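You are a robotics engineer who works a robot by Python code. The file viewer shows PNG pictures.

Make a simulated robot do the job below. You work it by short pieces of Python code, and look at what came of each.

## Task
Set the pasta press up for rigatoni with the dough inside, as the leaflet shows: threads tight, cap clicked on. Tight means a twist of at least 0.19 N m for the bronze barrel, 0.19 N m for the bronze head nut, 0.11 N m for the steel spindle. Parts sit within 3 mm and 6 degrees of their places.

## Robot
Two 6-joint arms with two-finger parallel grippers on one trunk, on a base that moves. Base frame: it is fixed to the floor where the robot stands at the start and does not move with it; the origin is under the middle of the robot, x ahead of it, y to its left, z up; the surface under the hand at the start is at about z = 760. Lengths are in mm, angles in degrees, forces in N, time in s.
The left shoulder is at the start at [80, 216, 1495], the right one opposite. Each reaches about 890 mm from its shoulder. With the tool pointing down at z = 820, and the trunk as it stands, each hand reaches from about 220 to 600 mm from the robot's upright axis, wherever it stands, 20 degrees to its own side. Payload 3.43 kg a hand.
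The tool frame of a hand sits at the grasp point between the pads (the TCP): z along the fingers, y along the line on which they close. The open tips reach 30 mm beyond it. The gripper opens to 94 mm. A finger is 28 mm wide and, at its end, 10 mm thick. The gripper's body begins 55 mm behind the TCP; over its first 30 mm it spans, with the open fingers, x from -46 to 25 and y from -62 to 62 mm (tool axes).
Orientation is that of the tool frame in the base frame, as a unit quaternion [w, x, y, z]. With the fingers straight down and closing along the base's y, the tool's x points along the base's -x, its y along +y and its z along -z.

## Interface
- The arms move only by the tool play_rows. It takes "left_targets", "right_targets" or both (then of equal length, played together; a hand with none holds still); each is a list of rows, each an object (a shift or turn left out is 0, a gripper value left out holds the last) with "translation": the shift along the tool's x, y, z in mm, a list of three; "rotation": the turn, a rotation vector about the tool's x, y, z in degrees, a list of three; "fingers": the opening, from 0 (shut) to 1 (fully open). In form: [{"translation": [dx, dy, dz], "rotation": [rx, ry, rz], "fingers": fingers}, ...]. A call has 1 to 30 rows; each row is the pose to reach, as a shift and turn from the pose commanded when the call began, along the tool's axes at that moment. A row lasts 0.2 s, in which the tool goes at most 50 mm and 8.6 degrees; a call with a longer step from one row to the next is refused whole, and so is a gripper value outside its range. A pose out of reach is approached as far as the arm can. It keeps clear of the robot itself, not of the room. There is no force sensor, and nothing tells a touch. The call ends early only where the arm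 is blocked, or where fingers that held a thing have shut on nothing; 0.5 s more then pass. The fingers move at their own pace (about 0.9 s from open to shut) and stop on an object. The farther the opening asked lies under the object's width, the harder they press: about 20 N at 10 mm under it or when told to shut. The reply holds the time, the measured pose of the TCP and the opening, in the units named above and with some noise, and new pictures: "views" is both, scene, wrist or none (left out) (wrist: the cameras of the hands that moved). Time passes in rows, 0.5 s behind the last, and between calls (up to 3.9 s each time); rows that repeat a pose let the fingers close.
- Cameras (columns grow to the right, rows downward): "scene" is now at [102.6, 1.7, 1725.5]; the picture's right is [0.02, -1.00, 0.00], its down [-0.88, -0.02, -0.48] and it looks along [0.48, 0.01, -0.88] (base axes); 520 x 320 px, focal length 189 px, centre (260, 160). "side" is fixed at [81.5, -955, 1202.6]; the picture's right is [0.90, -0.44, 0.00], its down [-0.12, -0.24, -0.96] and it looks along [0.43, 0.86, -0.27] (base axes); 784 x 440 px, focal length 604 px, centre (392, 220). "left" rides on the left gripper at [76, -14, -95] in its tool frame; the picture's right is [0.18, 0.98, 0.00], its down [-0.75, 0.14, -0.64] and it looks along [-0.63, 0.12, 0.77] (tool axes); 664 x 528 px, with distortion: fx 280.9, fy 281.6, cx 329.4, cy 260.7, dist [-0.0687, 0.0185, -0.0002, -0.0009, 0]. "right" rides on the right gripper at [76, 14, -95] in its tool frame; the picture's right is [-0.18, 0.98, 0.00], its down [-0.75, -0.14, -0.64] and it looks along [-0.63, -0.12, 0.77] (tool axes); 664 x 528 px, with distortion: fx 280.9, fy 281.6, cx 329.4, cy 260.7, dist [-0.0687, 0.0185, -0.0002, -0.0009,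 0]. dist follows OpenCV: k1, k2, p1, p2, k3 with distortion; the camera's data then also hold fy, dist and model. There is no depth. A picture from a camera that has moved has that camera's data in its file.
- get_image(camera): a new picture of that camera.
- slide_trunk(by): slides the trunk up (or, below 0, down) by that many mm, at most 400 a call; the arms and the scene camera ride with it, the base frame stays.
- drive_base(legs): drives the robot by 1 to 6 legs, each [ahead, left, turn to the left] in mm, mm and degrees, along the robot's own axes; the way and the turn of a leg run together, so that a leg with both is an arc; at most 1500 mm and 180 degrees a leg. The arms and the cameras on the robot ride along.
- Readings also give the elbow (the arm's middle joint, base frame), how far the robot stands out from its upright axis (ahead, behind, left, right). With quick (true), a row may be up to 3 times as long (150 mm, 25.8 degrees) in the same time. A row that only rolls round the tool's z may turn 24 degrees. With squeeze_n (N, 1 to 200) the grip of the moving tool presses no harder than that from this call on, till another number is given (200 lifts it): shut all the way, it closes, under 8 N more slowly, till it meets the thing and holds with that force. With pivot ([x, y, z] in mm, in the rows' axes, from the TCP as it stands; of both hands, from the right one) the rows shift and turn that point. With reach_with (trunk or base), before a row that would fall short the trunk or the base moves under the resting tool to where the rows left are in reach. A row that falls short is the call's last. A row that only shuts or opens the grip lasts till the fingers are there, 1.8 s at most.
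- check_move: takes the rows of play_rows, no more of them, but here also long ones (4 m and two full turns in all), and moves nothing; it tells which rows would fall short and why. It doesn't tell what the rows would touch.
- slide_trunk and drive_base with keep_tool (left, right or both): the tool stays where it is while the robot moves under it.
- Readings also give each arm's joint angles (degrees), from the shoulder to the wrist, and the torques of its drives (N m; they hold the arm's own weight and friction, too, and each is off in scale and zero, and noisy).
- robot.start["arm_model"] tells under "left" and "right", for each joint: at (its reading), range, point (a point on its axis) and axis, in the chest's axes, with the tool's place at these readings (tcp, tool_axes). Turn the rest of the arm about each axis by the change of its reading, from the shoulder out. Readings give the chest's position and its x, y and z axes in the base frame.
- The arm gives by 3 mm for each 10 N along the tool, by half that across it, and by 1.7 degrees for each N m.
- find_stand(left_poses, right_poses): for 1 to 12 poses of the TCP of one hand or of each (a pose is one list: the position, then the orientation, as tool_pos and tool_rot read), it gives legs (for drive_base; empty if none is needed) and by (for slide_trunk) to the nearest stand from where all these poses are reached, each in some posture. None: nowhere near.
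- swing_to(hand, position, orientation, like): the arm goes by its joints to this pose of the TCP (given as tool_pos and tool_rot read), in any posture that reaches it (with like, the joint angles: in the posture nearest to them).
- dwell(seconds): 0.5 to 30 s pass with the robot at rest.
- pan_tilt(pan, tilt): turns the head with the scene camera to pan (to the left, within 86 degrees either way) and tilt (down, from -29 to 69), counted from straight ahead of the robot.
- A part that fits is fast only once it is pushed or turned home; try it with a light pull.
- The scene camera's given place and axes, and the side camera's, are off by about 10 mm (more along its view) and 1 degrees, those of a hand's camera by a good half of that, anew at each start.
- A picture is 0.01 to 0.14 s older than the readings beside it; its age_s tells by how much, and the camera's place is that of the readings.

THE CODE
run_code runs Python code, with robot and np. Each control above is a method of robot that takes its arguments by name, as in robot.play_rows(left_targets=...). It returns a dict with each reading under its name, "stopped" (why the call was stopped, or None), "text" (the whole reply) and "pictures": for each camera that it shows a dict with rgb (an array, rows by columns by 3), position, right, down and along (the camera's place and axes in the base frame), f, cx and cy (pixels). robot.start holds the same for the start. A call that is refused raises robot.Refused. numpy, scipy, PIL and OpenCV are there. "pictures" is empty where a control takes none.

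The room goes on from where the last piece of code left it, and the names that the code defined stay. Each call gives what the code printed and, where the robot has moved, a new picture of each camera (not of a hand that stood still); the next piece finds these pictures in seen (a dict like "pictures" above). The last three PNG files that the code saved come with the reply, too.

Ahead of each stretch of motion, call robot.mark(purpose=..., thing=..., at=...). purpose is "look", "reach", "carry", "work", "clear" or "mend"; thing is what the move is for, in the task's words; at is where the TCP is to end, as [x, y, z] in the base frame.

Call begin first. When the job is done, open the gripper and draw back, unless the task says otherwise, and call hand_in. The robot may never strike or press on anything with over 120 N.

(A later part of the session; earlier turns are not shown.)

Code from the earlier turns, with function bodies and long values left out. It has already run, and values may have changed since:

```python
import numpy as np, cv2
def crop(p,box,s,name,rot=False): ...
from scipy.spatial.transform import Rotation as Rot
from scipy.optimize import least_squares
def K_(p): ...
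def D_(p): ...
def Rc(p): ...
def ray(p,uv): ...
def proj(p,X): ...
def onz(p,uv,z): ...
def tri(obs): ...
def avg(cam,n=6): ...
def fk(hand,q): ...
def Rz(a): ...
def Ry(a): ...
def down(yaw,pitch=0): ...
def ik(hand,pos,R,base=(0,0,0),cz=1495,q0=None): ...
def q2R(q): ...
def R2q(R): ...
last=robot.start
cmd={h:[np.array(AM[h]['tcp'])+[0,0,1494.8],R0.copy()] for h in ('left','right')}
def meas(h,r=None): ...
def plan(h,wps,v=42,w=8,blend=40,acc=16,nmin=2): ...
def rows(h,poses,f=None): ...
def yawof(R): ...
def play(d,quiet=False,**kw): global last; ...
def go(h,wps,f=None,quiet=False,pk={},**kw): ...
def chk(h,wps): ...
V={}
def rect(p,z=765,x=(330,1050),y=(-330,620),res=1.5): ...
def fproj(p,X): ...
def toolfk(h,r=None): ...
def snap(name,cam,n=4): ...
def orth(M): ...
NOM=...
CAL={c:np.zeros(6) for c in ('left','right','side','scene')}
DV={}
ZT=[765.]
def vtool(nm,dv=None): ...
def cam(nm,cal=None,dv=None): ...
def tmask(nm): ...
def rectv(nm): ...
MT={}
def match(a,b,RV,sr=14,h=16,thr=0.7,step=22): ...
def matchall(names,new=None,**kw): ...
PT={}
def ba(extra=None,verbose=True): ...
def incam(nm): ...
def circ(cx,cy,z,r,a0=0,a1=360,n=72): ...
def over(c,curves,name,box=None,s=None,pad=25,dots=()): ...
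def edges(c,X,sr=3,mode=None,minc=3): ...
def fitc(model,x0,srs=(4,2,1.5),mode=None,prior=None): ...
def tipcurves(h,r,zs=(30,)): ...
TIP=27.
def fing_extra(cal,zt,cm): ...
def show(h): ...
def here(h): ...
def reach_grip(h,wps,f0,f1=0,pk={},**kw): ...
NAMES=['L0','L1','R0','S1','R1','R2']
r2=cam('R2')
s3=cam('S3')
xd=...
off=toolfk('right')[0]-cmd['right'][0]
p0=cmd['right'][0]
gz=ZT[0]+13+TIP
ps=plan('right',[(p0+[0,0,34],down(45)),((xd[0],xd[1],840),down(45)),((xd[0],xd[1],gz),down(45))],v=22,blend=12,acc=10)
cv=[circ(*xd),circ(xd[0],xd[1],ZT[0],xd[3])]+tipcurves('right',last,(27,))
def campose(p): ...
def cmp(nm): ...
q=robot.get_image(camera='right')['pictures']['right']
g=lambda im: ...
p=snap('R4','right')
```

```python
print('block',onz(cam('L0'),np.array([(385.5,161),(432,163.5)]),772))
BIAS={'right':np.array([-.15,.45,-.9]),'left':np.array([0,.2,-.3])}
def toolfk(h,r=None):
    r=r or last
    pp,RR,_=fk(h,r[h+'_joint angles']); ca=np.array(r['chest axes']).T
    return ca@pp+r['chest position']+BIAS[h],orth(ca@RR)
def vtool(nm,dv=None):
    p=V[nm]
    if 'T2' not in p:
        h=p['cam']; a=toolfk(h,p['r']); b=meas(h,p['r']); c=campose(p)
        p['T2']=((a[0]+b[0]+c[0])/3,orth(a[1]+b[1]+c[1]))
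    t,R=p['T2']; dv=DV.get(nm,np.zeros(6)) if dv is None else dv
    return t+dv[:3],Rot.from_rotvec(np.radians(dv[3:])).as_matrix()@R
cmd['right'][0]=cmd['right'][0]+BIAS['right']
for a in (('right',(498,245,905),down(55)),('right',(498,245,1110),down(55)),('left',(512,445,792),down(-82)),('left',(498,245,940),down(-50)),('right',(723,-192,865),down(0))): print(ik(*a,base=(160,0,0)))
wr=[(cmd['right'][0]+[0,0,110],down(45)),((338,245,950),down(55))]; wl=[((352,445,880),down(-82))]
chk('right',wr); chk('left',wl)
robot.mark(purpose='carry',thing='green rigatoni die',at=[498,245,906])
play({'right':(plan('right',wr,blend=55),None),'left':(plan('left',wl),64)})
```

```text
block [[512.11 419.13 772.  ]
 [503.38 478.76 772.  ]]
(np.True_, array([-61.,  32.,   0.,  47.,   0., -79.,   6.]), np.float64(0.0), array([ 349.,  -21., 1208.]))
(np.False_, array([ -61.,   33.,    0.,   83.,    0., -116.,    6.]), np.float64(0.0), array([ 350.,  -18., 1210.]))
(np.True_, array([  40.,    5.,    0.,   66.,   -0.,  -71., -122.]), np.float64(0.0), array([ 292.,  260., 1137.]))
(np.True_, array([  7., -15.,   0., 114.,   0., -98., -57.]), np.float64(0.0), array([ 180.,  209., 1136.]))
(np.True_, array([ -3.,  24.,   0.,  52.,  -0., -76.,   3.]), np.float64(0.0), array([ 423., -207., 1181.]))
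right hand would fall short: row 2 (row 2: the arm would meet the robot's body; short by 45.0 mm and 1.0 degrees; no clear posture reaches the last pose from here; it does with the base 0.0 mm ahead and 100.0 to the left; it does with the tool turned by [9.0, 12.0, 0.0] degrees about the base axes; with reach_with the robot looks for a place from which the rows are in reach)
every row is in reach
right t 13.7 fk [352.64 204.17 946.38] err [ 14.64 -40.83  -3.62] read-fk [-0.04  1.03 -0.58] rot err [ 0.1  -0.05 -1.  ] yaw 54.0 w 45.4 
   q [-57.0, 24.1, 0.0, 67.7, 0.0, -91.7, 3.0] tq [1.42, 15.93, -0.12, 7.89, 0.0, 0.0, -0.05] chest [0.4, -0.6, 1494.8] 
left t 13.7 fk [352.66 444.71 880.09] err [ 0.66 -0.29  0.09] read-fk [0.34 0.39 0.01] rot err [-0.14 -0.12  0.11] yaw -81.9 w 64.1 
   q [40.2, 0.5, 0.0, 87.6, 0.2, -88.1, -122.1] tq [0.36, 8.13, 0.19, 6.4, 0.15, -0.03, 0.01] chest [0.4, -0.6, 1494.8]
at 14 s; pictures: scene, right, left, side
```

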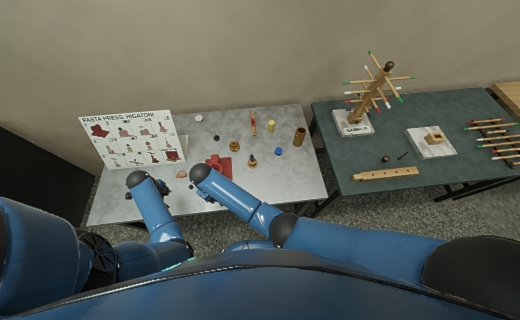

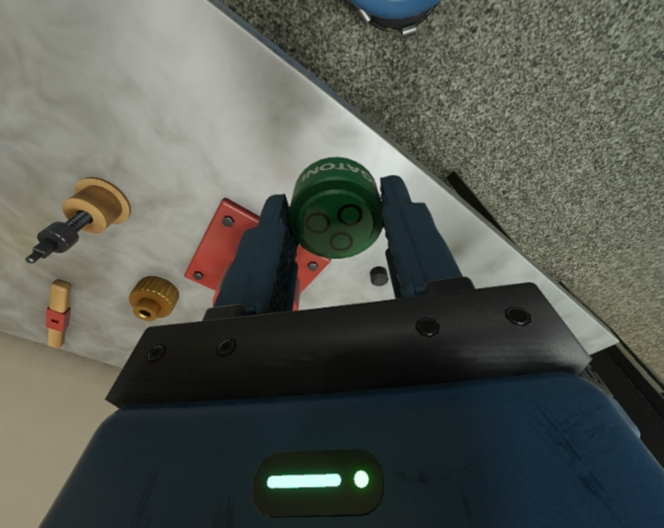

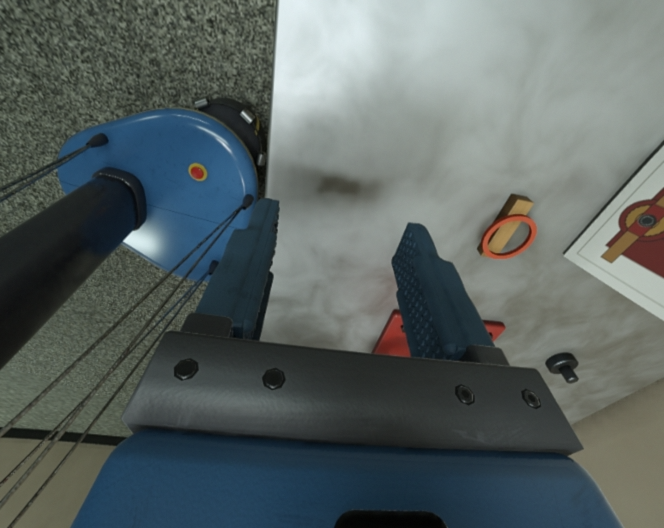

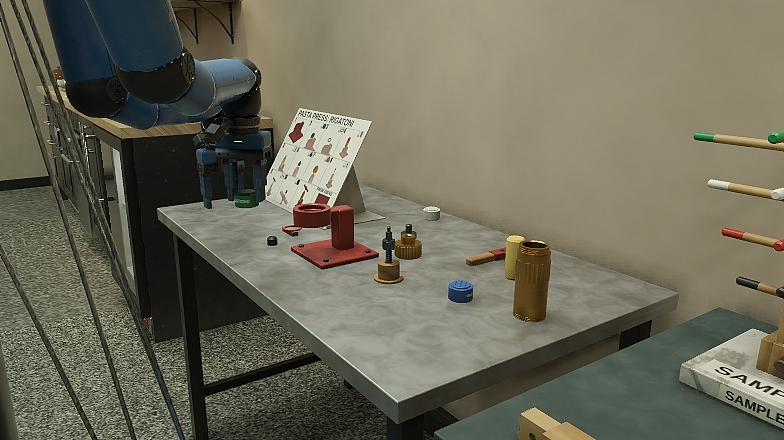

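```python
print(last['text'])
snap('R5','right'); snap('L2','left'); snap('S5','side'); snap('C2','scene')
print(robot.check_move(right_targets=[{'translation':[0,0,0]}])['text'])
l2=cam('L2'); print('wheel',onz(l2,np.array([(205,97),(240,103),(264,140)]),100),'deck',onz(l2,np.array([(180,110),(240,150),(258,195),(247,201),(120,200)]),330))
s5=cam('S5'); print('corner',onz(s5,(397,402),760),'leg',[tri([(s5,(405,430)),(cam('C0'),(296,210))])], onz(cam('C0'),(292,219),0))
r5=cam('R5'); print('handle',onz(r5,np.array([(61,281),(56,346),(56,321)]),775))
B=(130,-60,14)
for a,cz in ((('right',(498,245,905),down(55)),1495),(('right',(498,245,1125),down(55)),1505),(('left',(512,445,792),down(-82)),1495),(('left',(498,245,940),down(-50)),1495),(('right',(723,-192,865),down(0)),1495),(('right',(824,-39,850),down(20)),1340),(('left',(758,289,800),down(10,15)),1340),(('right',(695,176,795),down(40)),1280),(('left',(695,176,795),down(40)),1400),(('right',(872,62,792),down(8,20)),1240)): print(a[0],a[1],cz,ik(*a,base=B,cz=cz))
print(robot.find_stand(right_poses=[[498,245,z]+R2q(down(55)) for z in (905,1120)]+[[723,-192,865]+R2q(down(0))],left_poses=[[512,445,792]+R2q(down(-82))])['text'])
crop(r5,(10,160,240,360),5,'a.png')
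```

```text
clock: 13.7
left_tool_pos: [353.0, 445.1, 880.1]
left_tool_rot: [0.001, 0.655, 0.756, 0.0]
left_gripper_width: 64.1
left_joint angles: [40.2, 0.5, 0.0, 87.6, 0.2, -88.1, -122.1]
left_joint torques: [0.36, 8.13, 0.19, 6.4, 0.15, -0.03, 0.01]
left_elbow: [112.5, 240.1, 1132.0]
right_tool_pos: [352.6, 205.2, 945.8]
right_tool_rot: [0.001, -0.455, 0.891, 0.001]
right_gripper_width: 45.4
right_joint angles: [-57.0, 24.1, 0.0, 67.7, 0.0, -91.7, 3.0]
right_joint torques: [1.42, 15.93, -0.12, 7.89, 0.0, 0.0, -0.05]
right_elbow: [177.7, -62.2, 1179.2]
right hand out of reach, approached as far as the arm can: row 14 (row 14: the arm would meet the robot's body; short by 18.0 mm and 0.0 degrees)
left joints allow a turn about the tool's z of: [50.0, -290.0]
right joints allow a turn about the tool's z of: [170.0, -170.0]
trunk travel left (down, up): [-826.0, 14.0]
robot x, y, heading: [0.3, -4.1, -0.1]
stands out: [406.0, 332.0, 547.0, 312.0]
chest position: [0.4, -0.6, 1494.8]
chest axes: [[1.0, 0.0, -0.0003], [0.0, 1.0, 0.0001], [0.0003, -0.0001, 1.0]]
head pan, tilt: [1.3, 61.4]
every row is in reach
wheel [[ 36.27 284.53 100.  ]
 [132.56 299.04 100.  ]
 [216.68 219.21 100.  ]] deck [[ 62.18 305.65 330.  ]
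 [196.65 259.92 330.  ]
 [255.6  160.94 330.  ]
 [231.58 135.32 330.  ]
 [-89.33  33.96 330.  ]]
corner [ 408.85 -335.48  760.  ] leg [(array([ 430.54, -208.18,  609.79]), [array([-33.1,  11.5]), array([ 2.4, -9.2])])] [ 443.84 -258.78    0.  ]
handle [[762.53  59.97 775.  ]
 [969.55  88.86 775.  ]
 [879.27  73.59 775.  ]]
right (498, 245, 905) 1495 (np.True_, array([-50.,  39.,   0.,  35.,   0., -74.,   9.]), np.float64(0.0), array([ 370.,  -20., 1235.]))
right (498, 245, 1125) 1505 (np.True_, array([ -50.,   36.,    0.,   78.,    0., -114.,    9.]), np.float64(0.0), array([ 366.,  -30., 1235.]))
left (512, 445, 792) 1495 (np.True_, array([  24.,   26.,    0.,   34.,    0.,  -60., -120.]), np.float64(0.0), array([ 309.,  288., 1187.]))
left (498, 245, 940) 1495 (np.True_, array([ -1.,  -1.,   0., 100.,   0., -99., -63.]), np.float64(0.0), array([ 186.,  175., 1132.]))
right (723, -192, 865) 1495 (np.True_, array([  7.,  21.,   0.,  58.,  -0., -79.,   7.]), np.float64(0.0), array([ 422., -230., 1169.]))
right (824, -39, 850) 1340 (np.True_, array([ -6.,  47.,   0.,  38.,   0., -85.,   1.]), np.float64(0.0), array([ 531., -149., 1119.]))
left (758, 289, 800) 1340 (np.True_, array([ -3.,  38.,   0.,  44.,   0., -67.,  -2.]), np.float64(0.0), array([ 402.,  218., 1077.]))
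right (695, 176, 795) 1280 (np.True_, array([-30.,  49.,   0.,  35.,   0., -84.,   4.]), np.float64(0.0), array([ 472.,  -42., 1069.]))
left (695, 176, 795) 1400 (np.True_, array([-13.,  38.,   0.,  34.,   0., -72.,  39.]), np.float64(0.0), array([ 405.,  172., 1136.]))
right (872, 62, 792) 1240 (np.True_, array([-15.,  52.,   0.,  34.,  -8., -67.,  23.]), np.float64(0.0), array([ 528., -100., 1045.]))
legs: None
by: None
at 14 s; pictures: scene, side, a.png
```

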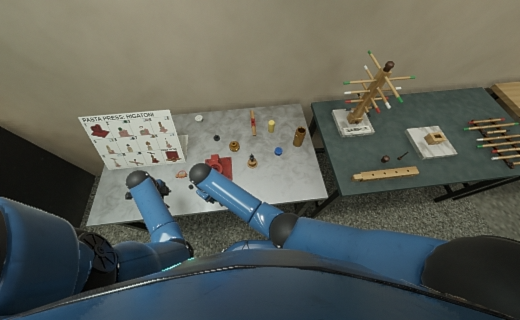

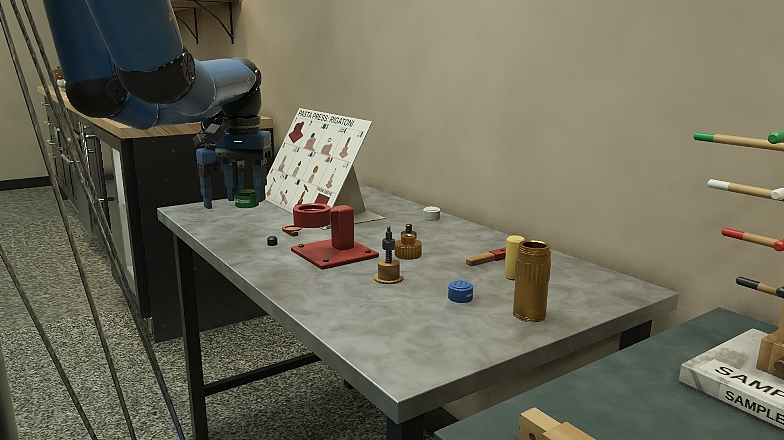

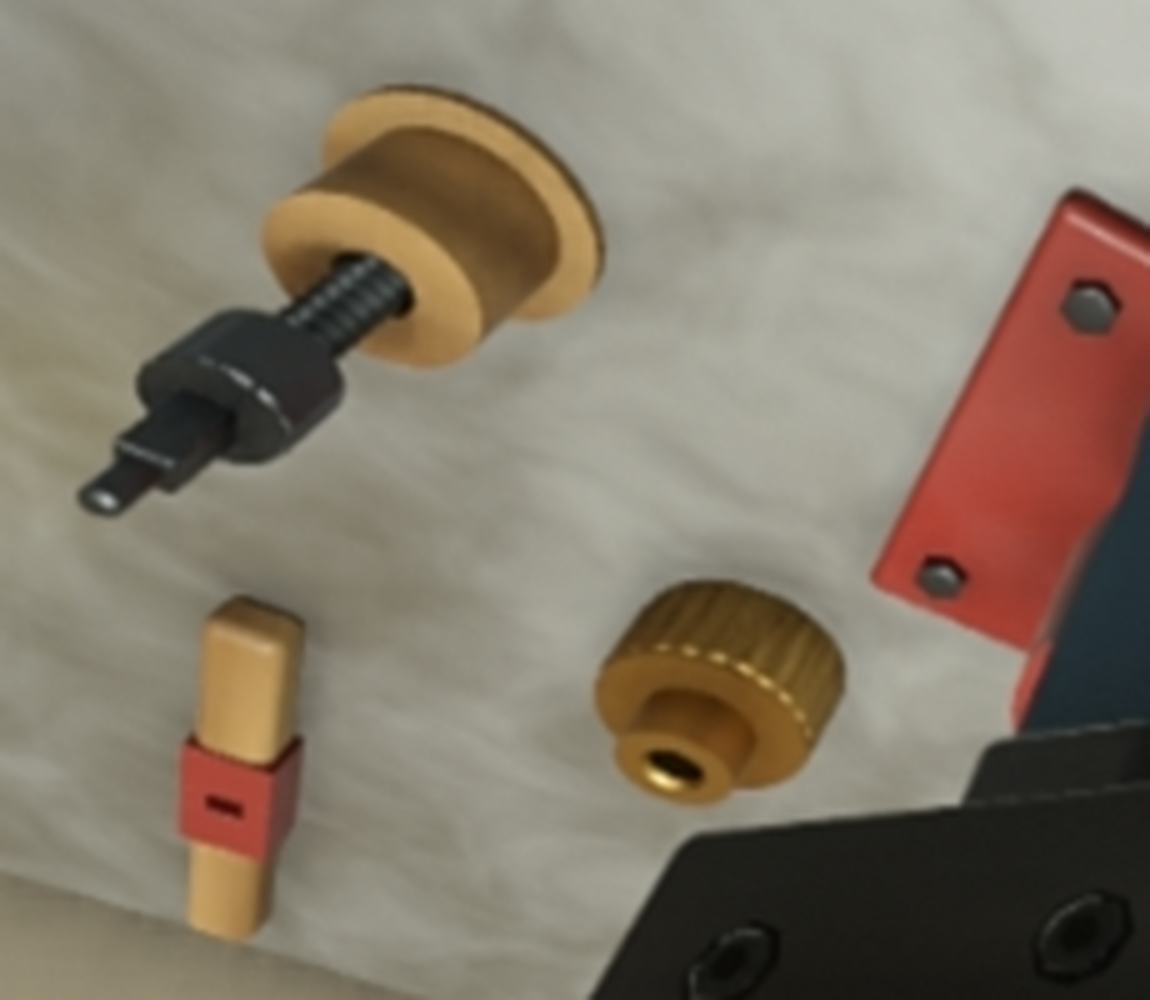

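```python
def sync(h,keepR=None):
    a=toolfk(h); b=meas(h); cmd[h]=[(a[0]+b[0])/2,orth(a[1]+b[1]) if keepR is None else keepR]
sync('right')
def chk(h,wps,hard=True):
    t=robot.check_move(**{h+'_targets':rows(h,[(np.array(a[0],float),a[1]) for a in wps])})['text']
    if 'every row is in reach' not in t:
        print(t)
        if hard: raise RuntimeError('out of reach')
        return False
    return True
B=(122,-52,13)
tr=lambda p,R,dz=0:(Rz(-B[2])@(np.array(p,float)-[B[0],B[1],dz]),Rz(-B[2])@R)
ok=[chk('right',[tr((498,245,950),down(55)),tr((498,245,904),down(55)),tr((498,245,1122),down(55),12)],False),
chk('left',[tr((512,445,880),down(-82)),tr((512,445,792),down(-82))],False)]
print(ok)
def drive(B,**kw):
    global last
    c=last['chest position']; a0=np.degrees(np.arctan2(last['chest axes'][0][1],last['chest axes'][0][0]))
    d=(Rz(-a0)@[B[0]-c[0],B[1]-c[1],0])[:2]; th=np.radians(B[2]-a0)
    M=np.array([[np.sin(th),np.cos(th)-1],[1-np.cos(th),np.sin(th)]])/th if abs(th)>1e-4 else np.eye(2)
    al=np.linalg.solve(M,d); old=last
    last=robot.drive_base(legs=[[float(al[0]),float(al[1]),float(np.degrees(th))]],**kw); ride(old); print(last['stopped'],last['chest position'],last['robot x, y, heading'])
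def ride(old):
    hd=lambda r:np.degrees(np.arctan2(r['chest axes'][0][1],r['chest axes'][0][0]))
    Q=Rz(hd(last)-hd(old))
    for h in cmd:
        cmd[h]=[Q@(cmd[h][0]-old['chest position'])+last['chest position'],Q@cmd[h][1]]; show(h)
if all(ok):
    robot.mark(purpose='carry',thing='green rigatoni die',at=[498,245,906])
    drive(B)
    snap('R6','right'); snap('L3','left'); snap('S6','side')
```

```text
[True, True]
left t 15.8 fk [366.46 460.97 879.34] err [ 0.08 -0.16 -0.16] read-fk [-1.06  0.43 -0.34] rot err [-0.11 -0.08  0.11] yaw -68.8 w 64.1 
   q [40.2, 0.5, 0.0, 87.6, 0.2, -88.1, -122.1] tq [0.52, 8.07, 0.41, 6.2, 0.03, -0.04, -0.01] chest [124.8, -52.5, 1494.3] 
right t 15.8 fk [420.62 226.66 945.24] err [-0.77 -0.54 -0.35] read-fk [ 0.28 -0.26  0.16] rot err [0.1  0.12 0.05] yaw 67.2 w 45.4 
   q [-57.0, 24.0, 0.0, 67.8, 0.1, -91.6, 2.9] tq [1.13, 16.18, -0.1, 7.57, -0.01, -0.09, -0.04] chest [124.8, -52.5, 1494.3] 
None [124.8, -52.5, 1494.3] [118.9, -55.3, 13.2]
at 16 s; pictures: scene, right, left, side
```

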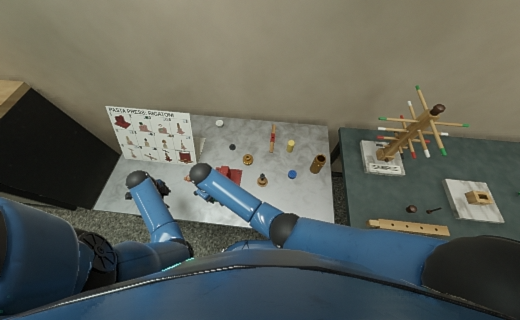

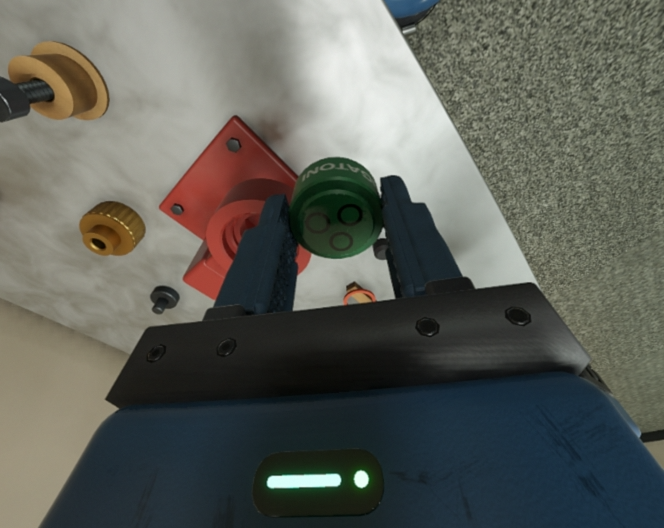

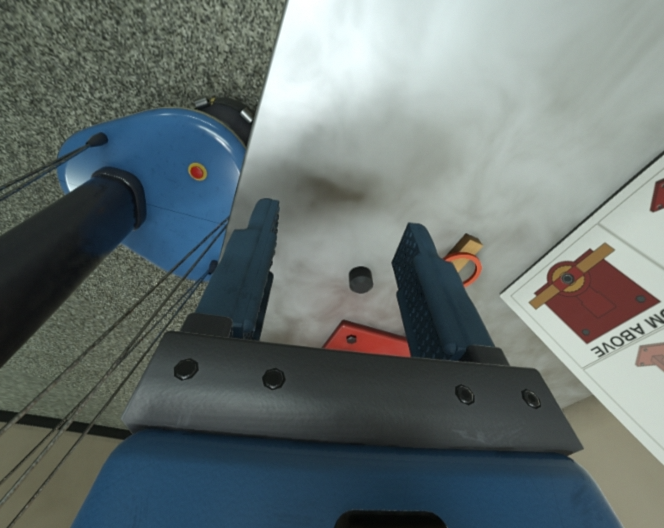

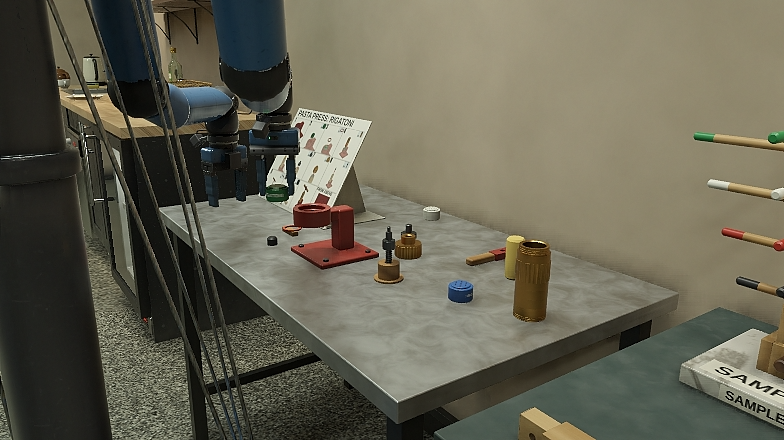

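```python
wr=[((498.3,245.3,938),down(62))]; wl=[((512,446,850),down(-82))]
chk('right',wr); chk('left',wl)
play({'right':(plan('right',wr),None),'left':(plan('left',wl),None)})
snap('R7','right'); snap('L4','left'); snap('S7','side')
import inspect,time
_tm=tmask
def tmask(nm):
    m=_tm(nm); p=V[nm]
    if p['cam'] in NOM:
        c=incam(nm); w=p['r'][p['cam']+'_gripper_width']/2
        for sg in (-1,1):
            b=np.array([[x,sg*(w+y),z] for x in(-17,17) for y in(-2,17) for z in(30,-50)],float)
            cv2.fillConvexPoly(m,cv2.convexHull(fproj(c,b).astype(np.int32)),0)
    return m
from scipy.sparse import lil_matrix
def ba(extra=fing_extra,verbose=False):
    hv=sorted({n for k in MT for n in k if V[n]['cam'] in NOM}|{n for o in PT.values() for n,_ in o if V[n]['cam'] in NOM})
    allv=sorted({n for k in MT for n in k}|{n for o in PT.values() for n,_ in o}); cs=list(CAL); pn=list(PT)
    x0=np.r_[np.concatenate([CAL[c] for c in cs]),ZT,np.concatenate([DV.get(n,np.zeros(6)) for n in hv]),np.ravel([tri([(cam(n),uv) for n,uv in PT[k]])[0] for k in pn])]
    def un(x): return {c:x[6*i:6*i+6] for i,c in enumerate(cs)},x[24],{n:x[25+6*i:31+6*i] for i,n in enumerate(hv)},x[25+6*len(hv):].reshape(-1,3)
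    rob=lambda r:np.sign(r)*np.sqrt(4*np.log1p(r*r/4)); cache={}
    def gc(n,k,dv):
        key=(n,k.tobytes(),None if dv is None else dv.tobytes())
        if key not in cache: cache[key]=cam(n,k,dv)
        return cache[key]
    def f(x,rep=False):
        cal,zt,dv,Xs=un(x); cm={n:gc(n,cal[V[n]['cam']],dv.get(n)) for n in allv}; o=[]
        for (a,b),(na,nb) in MT.items():
            key=(id(cm[a]),id(cm[b]),zt)
            if key not in cache or rep:
                Ps=[];sg=0.35**2
                for n,nn in ((a,na),(b,nb)):
                    d=nn@Rc(cm[n]).T; t=(zt-cm[n]['position'][2])/d[:,2]; Ps.append(cm[n]['position']+d*t[:,None])
                    dist=t*np.linalg.norm(d,axis=1); sg=sg+(0.2*dist/cm[n]['f']*dist/abs(zt-cm[n]['position'][2]))**2
                e=(Ps[0]-Ps[1])[:,:2]; cache[key]=rob((e/np.sqrt(sg)[:,None]).ravel())
                if rep: print(a,b,len(e),'%.2f'%np.median(np.linalg.norm(e,axis=1)),end=' | ')
            o.append(cache[key])
        for k,X in zip(pn,Xs):
            key=(k,X.tobytes())+tuple(id(cm[n]) for n,_ in PT[k])
            if key not in cache: cache[key]=np.array([fproj(cm[n],X)-uv for n,uv in PT[k]])
            e=cache[key]; o.append(rob(e.ravel()/.6))
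            if rep: print('\n',k,X,np.abs(e).max().round(1),end='')
        for c in cs: o.append(cal[c]/([4,4,4,.6,.6,.6] if c in NOM else [8,8,15,1,1,1]))
        for n in hv: o.append(dv[n]/[.7,.7,.6,.07,.07,.07])
        o.append([(zt-762)/10])
        if extra: o.append(extra(cal,zt,cm))
        return np.concatenate(o)
    s=least_squares(f,x0,x_scale='jac',max_nfev=25); cal,zt,dv,Xs=un(s.x); CAL.update(cal); ZT[0]=zt; DV.update(dv)
    sd=np.sqrt(np.diag(np.linalg.pinv(s.jac.T@s.jac)))
    if verbose: f(s.x,True); print()
    for i,c in enumerate(cs[:3]): print(c,CAL[c],'+-',sd[6*i:6*i+6])
    print('zt',zt,sd[24])
    for n in hv: print(n,DV[n])
new=['R3','R5','R6','R7','L2','L3','L4']; NAMES+=new
t0=time.time(); matchall(NAMES,sr=5,thr=.8); ba(); print(time.time()-t0)
cv=[circ(497.8,245,876.7,40.2),circ(497.8,245,876.7,29.3)]
over('R7',cv,'a.png'); over('L4',[circ(512,445,776,22.5)],'b.png',pad=45)
```

```text
right t 17.6 fk [496.33 244.93 938.81] err [-1.97 -0.37  0.81] read-fk [-0.63  0.37 -1.11] rot err [ 0.04 -0.13  0.21] yaw 62.2 w 45.4 
   q [-50.1, 34.5, 0.0, 49.0, -0.1, -83.4, 1.0] tq [0.76, 18.55, -0.08, 7.23, -0.09, -0.05, 0.0] chest [122.8, -51.9, 1495.0] 
left t 17.6 fk [510.63 446.46 851.64] err [-1.37  0.46  1.64] read-fk [-0.33  0.74 -1.44] rot err [-0.36 -0.    0.36] yaw -81.6 w 64.1 
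   q [24.0, 18.2, 0.0, 59.2, 0.3, -77.6, -118.8] tq [0.93, 13.33, 0.31, 6.43, 0.21, -0.1, -0.1] chest [122.8, -51.9, 1495.0] 
L0 L1 39 [-0.24 -0.08  0.97] | L0 R0 23 [-1.24  0.01  0.97] | L0 S1 22 [-0.23 -0.21  0.92] | L0 R1 10 [-1.23 -0.39  0.93] | L0 R5 42 [-0.16  0.02  0.97] | L0 R6 17 [ 0.32 -0.75  0.95] | L0 R7 32 [-0.63 -1.86  0.94] | L0 L2 8 [ 5.23 -3.08  0.91] | L0 L3 10 [ 5.43 -2.41  0.9 ] | L0 L4 3 [ 3.53 -2.99  0.82] | L1 R0 7 [-1.02 -0.87  0.98] | L1 R6 7 [-0.03 -1.54  0.97] | L1 R7 13 [-1.17 -2.08  0.97] | R0 S1 33 [ 1.19 -0.75  0.94] | R0 R1 39 [ 0.11 -0.29  0.93] | R0 R2 17 [-0.25 -0.07  0.91] | R0 R3 3 [1.37 0.53 0.83] | R0 R5 10 [0.91 0.38 0.94] | R0 R6 11 [ 1.85 -0.79  0.95] | R0 R7 7 [ 0.55 -1.16  0.95] | S1 R1 26 [-0.79  0.46  0.92] | S1 R2 18 [-1.5   0.96  0.92] | S1 R3 4 [0.2  2.02 0.89] | S1 R5 21 [0.08 0.63 0.93] | S1 R6 7 [ 0.09 -0.47  0.92] | S1 R7 9 [-1.2  -0.25  0.9 ] | R1 R2 22 [-0.3  -0.11  0.89] | R1 R5 6 [1.31 0.79 0.9 ] | R2 R5 4 [0.95 0.71 0.86] | R5 R6 26 [ 0.97 -0.74  0.97] | R5 R7 17 [-0.3  -0.39  0.96] | R6 R7 47 [-1.17  0.25  0.98] | L2 L3 24 [0.44 0.95 0.96] | L2 L4 3 [-2.62  1.53  0.8 ] | 
left [ 4.22 -5.89  1.12  0.55 -0.17 -0.06] +- [0.58 0.64 1.18 0.08 0.07 0.07]
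right [-3.33 -3.6  -4.61 -0.35 -0.21 -0.35] +- [0.6  0.29 1.06 0.06 0.06 0.05]
side [ 4.47 -3.97  5.17 -0.31  0.47 -0.19] +- [1.68 1.25 1.87 0.03 0.08 0.03]
zt 760.69105461922 1.1030955314753235
L0 [ 0.55  0.47 -0.1   0.04 -0.08 -0.05]
L1 [-0.11 -0.43 -0.26 -0.06  0.03  0.  ]
L2 [ 0.13  0.37 -0.26  0.01  0.01 -0.02]
L3 [-0.86  0.03  0.22  0.05 -0.02 -0.04]
L4 [ 0.43 -0.22  0.3   0.01  0.03  0.08]
R0 [ 0.89 -0.11 -0.27  0.03 -0.03  0.08]
R1 [-0.07 -0.    0.18  0.02 -0.05 -0.07]
R2 [ 0.37  0.24  0.38  0.    0.   -0.  ]
R3 [-0.71 -0.1  -0.58 -0.02  0.01  0.  ]
R5 [ 0.17 -0.39 -0.11 -0.03 -0.    0.02]
R6 [-0.93  0.23  0.06 -0.01  0.01 -0.01]
R7 [ 0.08 -0.13  0.47 -0.02  0.03 -0.01]
4.488559007644653
a.png box (243, 86, 425, 261) scale 5
b.png box (260, 117, 418, 269) scale 6
at 18 s; pictures: scene, right, left, side, a.png, b.png
```

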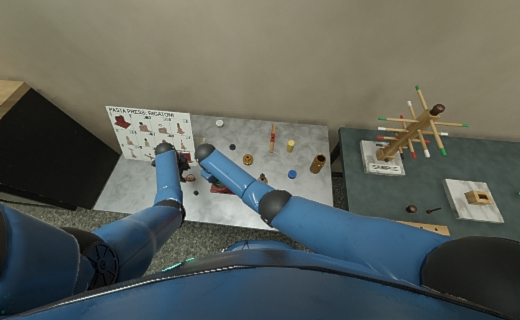

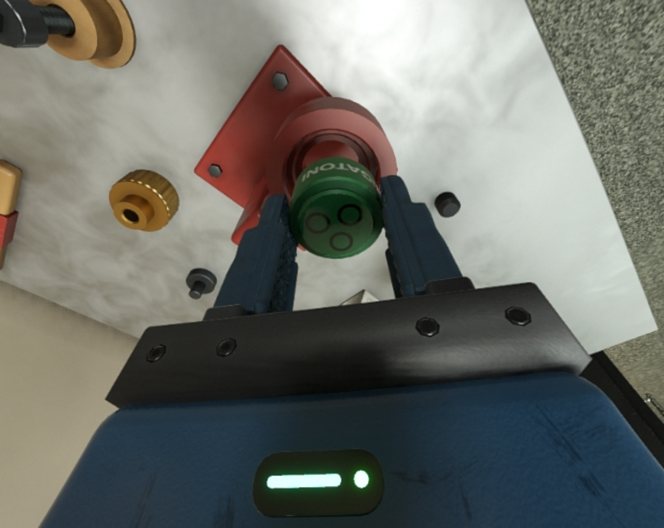

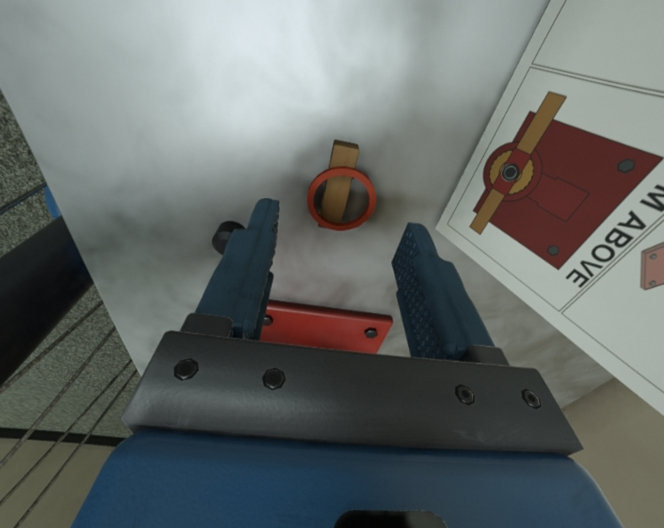

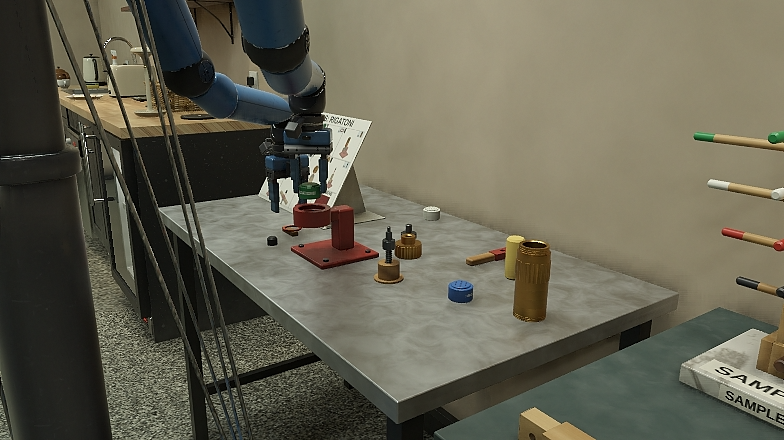

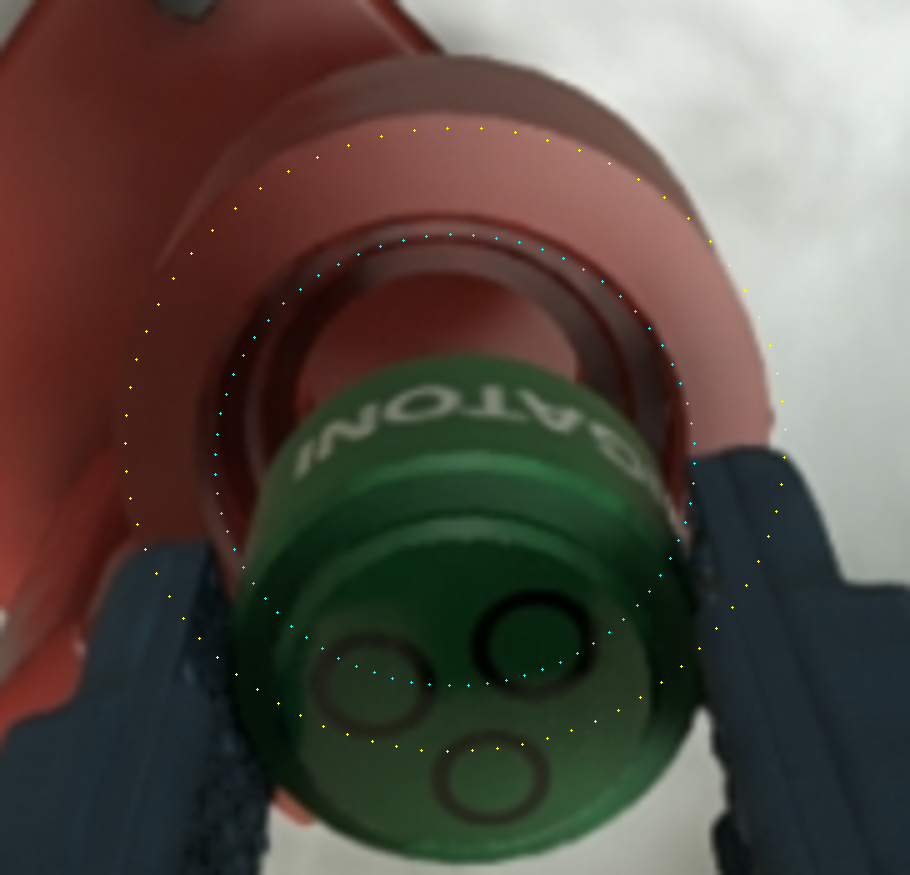

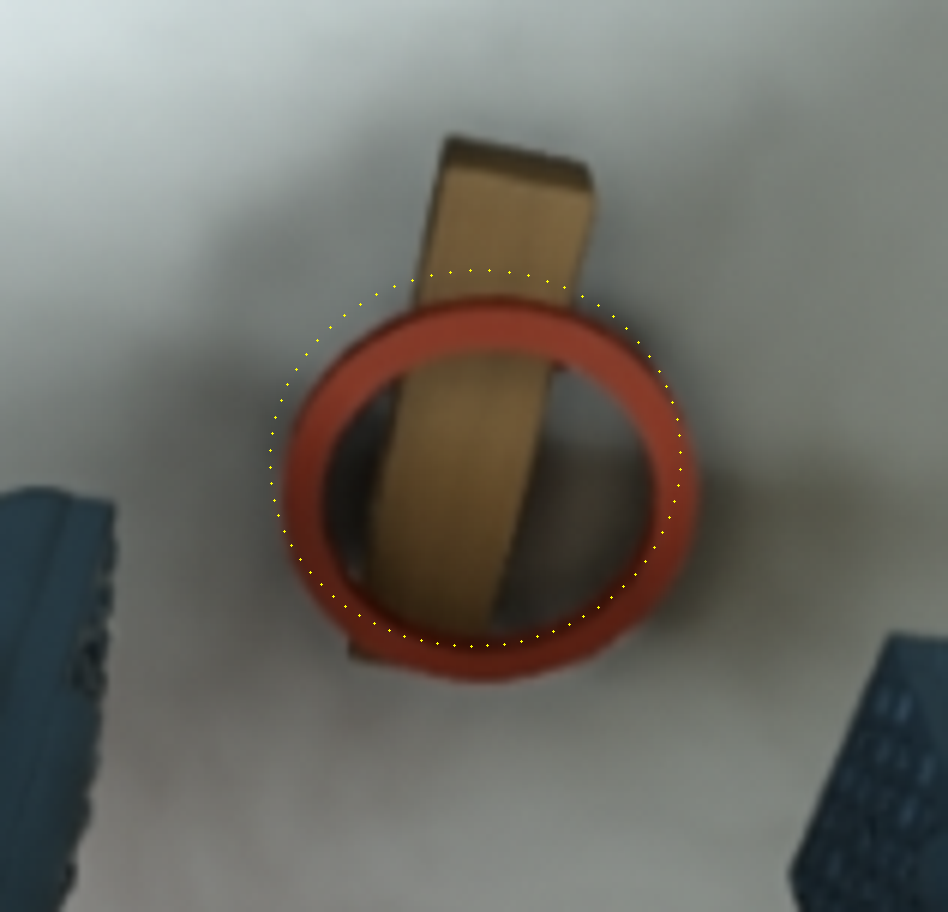

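```python
matchall(NAMES,sr=4,thr=.8); ba()
l0=cam('L0'); s1=cam('S1'); r7=cam('R7'); r6=cam('R6')
xs=fitc(lambda x:[(l0,x[0],x[1],x[2],x[3],30,330),(r7,x[0],x[1],x[2],x[3],150,300),(s1,x[0],x[1],x[2],x[3],60,330),(l0,x[0],x[1],x[4],x[5],0,360),(r7,x[0],x[1],x[4],x[5],170,320)],[498,243,876.7,40.2,861,19],srs=(3,2,1))
x7=fitc(lambda x:[(r7,x[0],x[1],xs[2],xs[3],150,300),(r7,x[0],x[1],xs[4],xs[5],170,320)],xs[:2],srs=(2,1))
c=incam('R7')
xh=fitc(lambda x:[(c,x[0],x[1],x[2],22.75,130,240),(c,x[0],x[1],x[2]+24.3,22.75,-60,70)],[0,0,15],srs=(4,2,1))
print('tool',vtool('R7')[0],cmd['right'][0])
cv=[circ(*xs[:4]),circ(*xs[:2],*xs[4:]),circ(*xs[:3],30)]
t,R=vtool('R7')
cv+=[circ(*xh,22.75)@R.T+t,circ(xh[0],xh[1],xh[2]+24.3,22.75)@R.T+t]
over('R7',cv,'a.png'); over('S7',cv,'b.png',pad=10)
```

```text
L0 L1 42 [0.09 0.09 0.98] | L0 R0 24 [-0.02 -0.02  0.96] | L0 S1 22 [-0.09  0.01  0.93] | L0 R1 9 [-0.03  0.04  0.95] | L0 R5 44 [-0.06  0.1   0.97] | L0 R6 18 [-0.07  0.08  0.95] | L0 R7 36 [-0.03 -0.09  0.94] | L0 L2 25 [0.11 0.14 0.93] | L0 L3 19 [ 0.16 -0.07  0.92] | L1 R0 7 [ 0.06 -0.09  0.98] | L1 R6 7 [ 0.06 -0.01  0.98] | L1 R7 13 [0.09 0.05 0.97] | L1 L2 14 [0.08 0.14 0.98] | R0 S1 32 [-0.07 -0.02  0.94] | R0 R1 37 [-0.03  0.07  0.94] | R0 R2 16 [ 0.07 -0.07  0.91] | R0 R5 10 [-0.07  0.32  0.94] | R0 R6 10 [ 0.01 -0.03  0.96] | R0 R7 5 [ 0.22 -0.08  0.95] | S1 R1 29 [0.09 0.07 0.9 ] | S1 R2 15 [-0.04 -0.16  0.94] | S1 R3 5 [ 0.02 -0.12  0.88] | S1 R5 20 [ 0.01 -0.03  0.93] | S1 R6 7 [0.2  0.14 0.93] | S1 R7 8 [ 0.06 -0.03  0.92] | R1 R2 21 [ 0.   -0.13  0.91] | R1 R3 4 [-0.05 -0.84  0.86] | R1 R5 4 [0.12 0.03 0.91] | R2 R5 4 [ 0.15 -0.53  0.85] | R5 R6 24 [-0.12  0.02  0.97] | R5 R7 13 [-0.18 -0.    0.97] | R6 R7 47 [-0.03  0.02  0.98] | R7 L2 5 [0.09 0.18 0.96] | L2 L3 26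 [0.12 0.01 0.96] | L2 L4 3 [-0.03 -0.63  0.81] | 
left [ 4.37 -6.05  1.29  0.5  -0.18 -0.05] +- [0.56 0.6  1.17 0.07 0.06 0.07]
right [-3.34 -3.51 -4.57 -0.36 -0.25 -0.36] +- [0.59 0.29 1.06 0.05 0.06 0.05]
side [ 4.22 -3.77  4.56 -0.3   0.5  -0.2 ] +- [1.66 1.24 1.83 0.03 0.08 0.03]
zt 760.6771157364798 1.1028027270550322
L0 [ 0.53  0.51  0.01  0.04 -0.06 -0.04]
L1 [-0.1  -0.41 -0.23 -0.07  0.04  0.01]
L2 [ 0.32  0.4  -0.11  0.01  0.03 -0.03]
L3 [-0.87  0.11  0.32  0.04 -0.04 -0.03]
L4 [ 0.17 -0.32 -0.09 -0.01  0.01  0.05]
R0 [ 0.7  -0.18 -0.04  0.04 -0.06  0.07]
R1 [-0.09 -0.22  0.29  0.01 -0.03 -0.07]
R2 [ 0.26  0.07  0.51 -0.01  0.   -0.02]
R3 [-0.44  0.44 -0.96 -0.02 -0.01  0.06]
R5 [ 0.31 -0.41 -0.22 -0.04  0.01  0.01]
R6 [-0.86  0.16  0.02 -0.01  0.01 -0.02]
R7 [ 0.03 -0.19  0.51 -0.02  0.02 -0.02]
fit [498.14 242.46 876.49  39.85 860.72  18.81] med res 0.10 n [56, 26, 49, 67, 30]
fit [498.06 242.53] med res 0.13 n [27, 30]
fit [ 0.76  0.05 14.57] med res 0.19 n [22, 26]
tool [496.38 244.71 938.8 ] [498.3 245.3 938. ]
a.png box (240, 83, 421, 283) scale 5
b.png box (282, 173, 340, 227) scale 17
at 18 s; pictures: a.png, b.png
```

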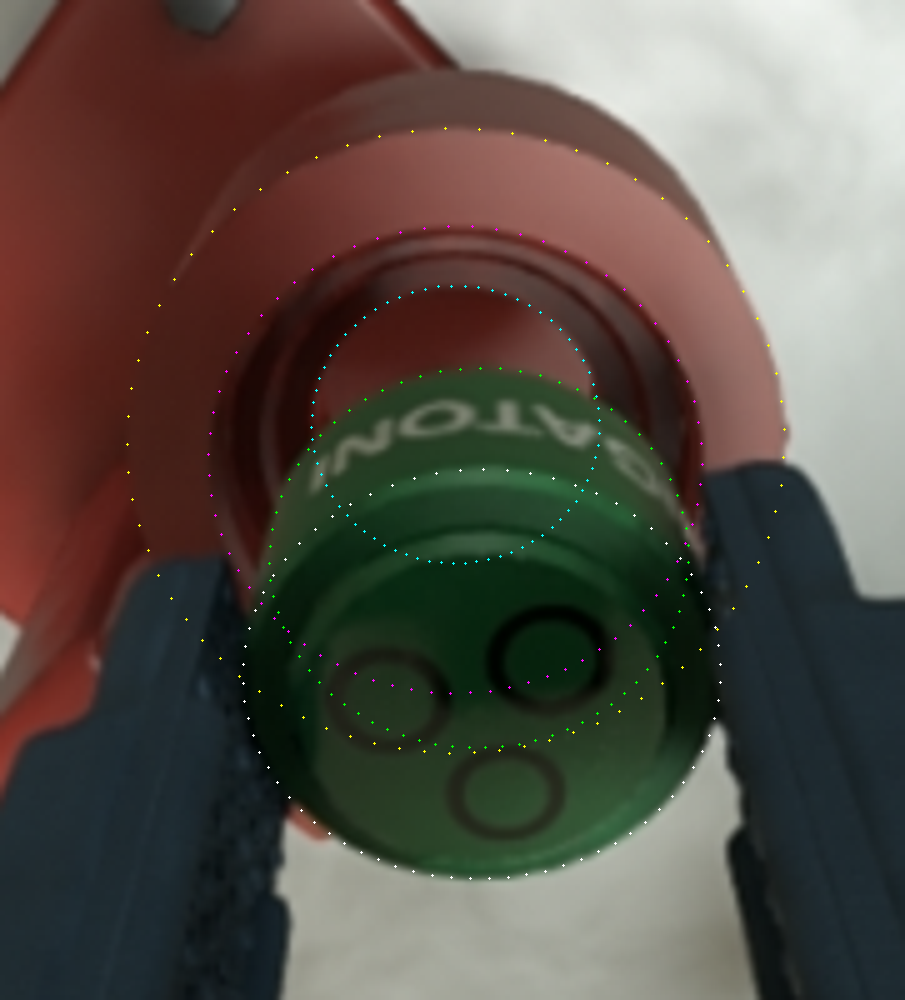

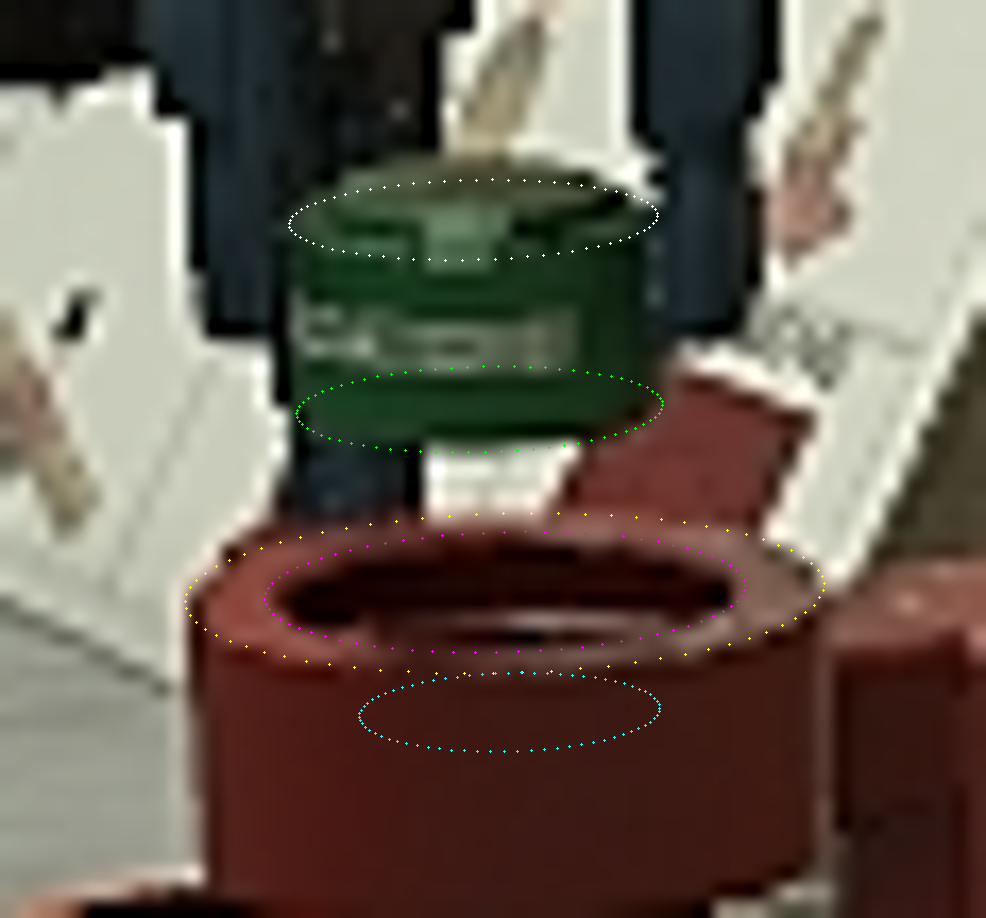

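```python
SK=np.array([498.1,242.5])
def vsync(nm): cmd[V[nm]['cam']][0]=vtool(nm)[0].copy()
def at(xy,z,yaw,off=(0,0),pitch=0):
    R=down(yaw,pitch); return (np.array([xy[0],xy[1],z])-R@[off[0],off[1],0],R)
vsync('R7')
robot.mark(purpose='carry',thing='green rigatoni die',at=[498,243,905])
go('right',[at(SK,922,62,xh[:2]),at(SK,905,62,xh[:2])],pk=dict(v=12,acc=8))
snap('R8','right'); snap('S8','side')
c=incam('R8')
x8=fitc(lambda x:[(c,x[0],x[1],x[2],39.85,-65,65),(c,x[0],x[1],x[2],29.8,-50,50)],[.76,0,28.5],srs=(4,2,1))
xh8=fitc(lambda x:[(c,x[0],x[1],x[2],22.75,130,240),(c,x[0],x[1],x[2]+24.3,22.75,-30,30)],xh,srs=(2,1))
over(c,[circ(*x8,39.85),circ(*x8,29.8),circ(*xh8,22.75)],'a.png'); over('S8',[circ(*xs[:4])]+tipcurves('right',last,(27,)),'b.png',pad=12)
```

```text
right t 19.1 fk [498.67 244.5  905.88] err [0.17 1.35 0.88] read-fk [-0.77 -1.1  -0.08] rot err [ 0.2  -0.1   0.19] yaw 62.2 w 45.7 
   q [-49.8, 37.6, 0.0, 37.2, 0.0, -74.6, 0.7] tq [0.25, 17.53, -0.08, 5.66, 0.19, -0.11, 0.04] chest [122.6, -51.8, 1495.0] 
fit [ 0.97 -0.   29.66] med res 0.20 n [24, 20]
fit [ 0.56 -0.03 14.98] med res 0.11 n [22, 11]
a.png box (233, 99, 438, 289) scale 4
b.png box (280, 191, 342, 224) scale 16
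at 19 s; pictures: scene, right, side, a.png, b.png
```

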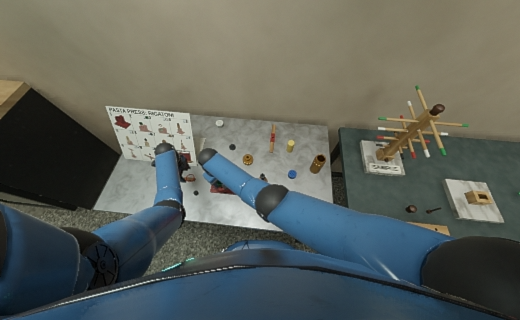

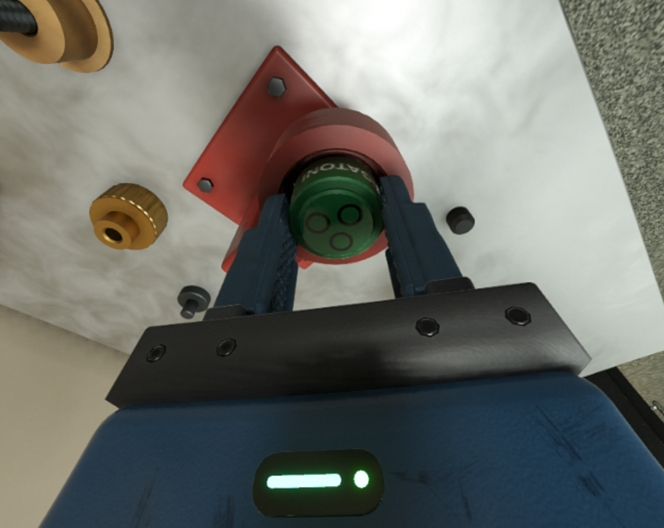

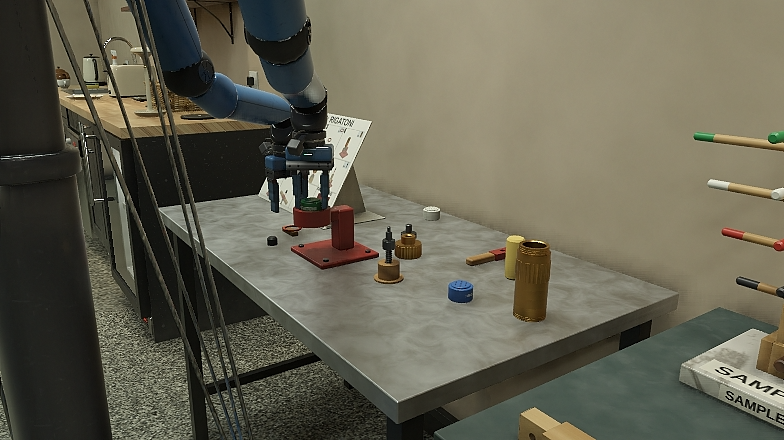

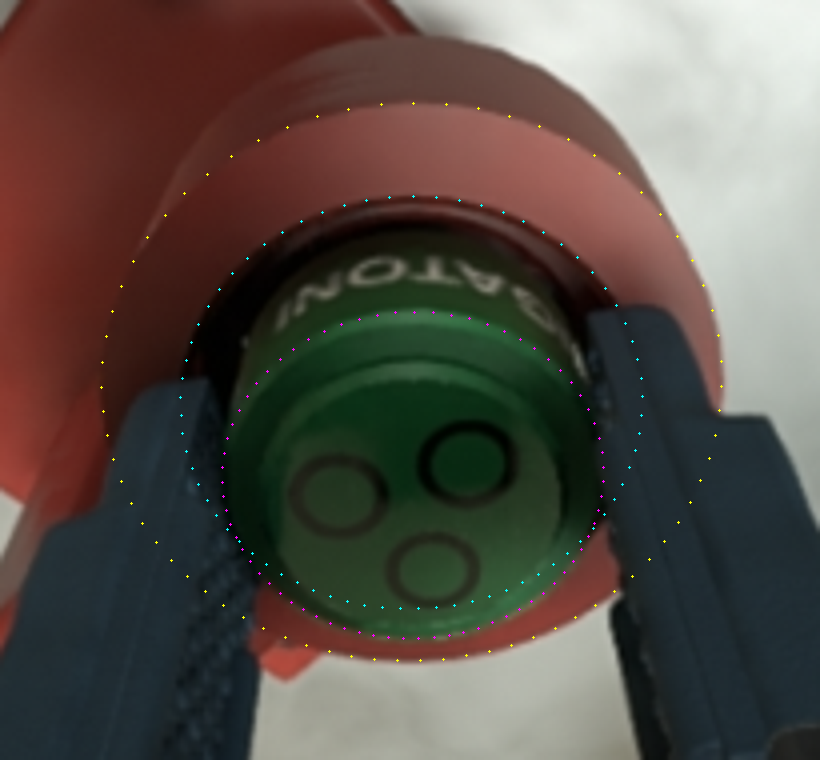

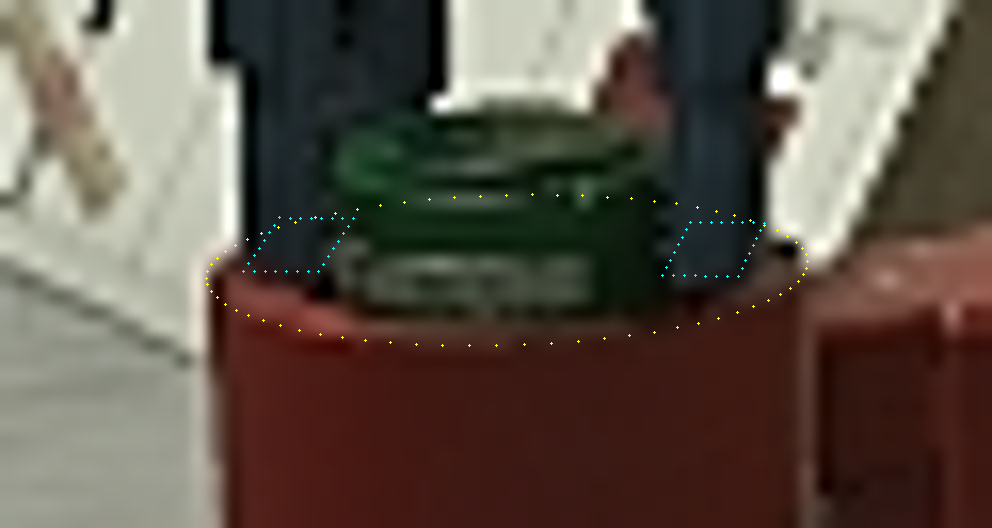

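```python
robot.mark(purpose='clear',thing='green rigatoni die',at=[498,243,905])
play({'right':([here('right')],58)})
snap('R9','right'); snap('S9','side')
c=incam('R9')
x9=fitc(lambda x:[(c,x[0],x[1],x[2],39.85,-65,65),(c,x[0],x[1],x[2],39.85,155,205),(c,x[0],x[1],x[2],29.8,-50,50)],x8,srs=(3,2,1))
xh9=fitc(lambda x:[(c,x[0],x[1],x[2],22.75,90,270),(c,x[0],x[1],x[2],22.75,-30,30)],[1,0,20],srs=(3,2,1))
over(c,[circ(*x9,39.85),circ(*x9,29.8),circ(*xh9,22.75),circ(*xh9[:2],xh9[2]-1,17.6),circ(*xh9[:2],xh9[2]-4.5,16.7)],'a.png'); over('S9',[circ(*xs[:4]),circ(*SK,885.7,22.75)]+tipcurves('right',last,(27,)),'b.png',pad=12)
```

```text
right t 19.8 fk [498.22 244.58 905.74] err [-0.27  1.43  0.74] read-fk [-1.92 -1.38  0.06] rot err [ 0.09 -0.06  0.21] yaw 62.2 w 57.6 
   q [-49.8, 37.6, 0.0, 37.2, 0.0, -74.7, 0.7] tq [0.84, 16.67, 0.08, 6.31, -0.12, -0.08, 0.02] chest [122.2, -51.3, 1494.9] 
fit [ 1.22 -0.8  29.35] med res 0.19 n [25, 10, 20]
fit [ 1.89 -0.77 19.3 ] med res 0.19 n [32, 12]
a.png box (231, 99, 437, 289) scale 4
b.png box (280, 189, 342, 224) scale 16
at 20 s; pictures: scene, right, side, a.png, b.png
```

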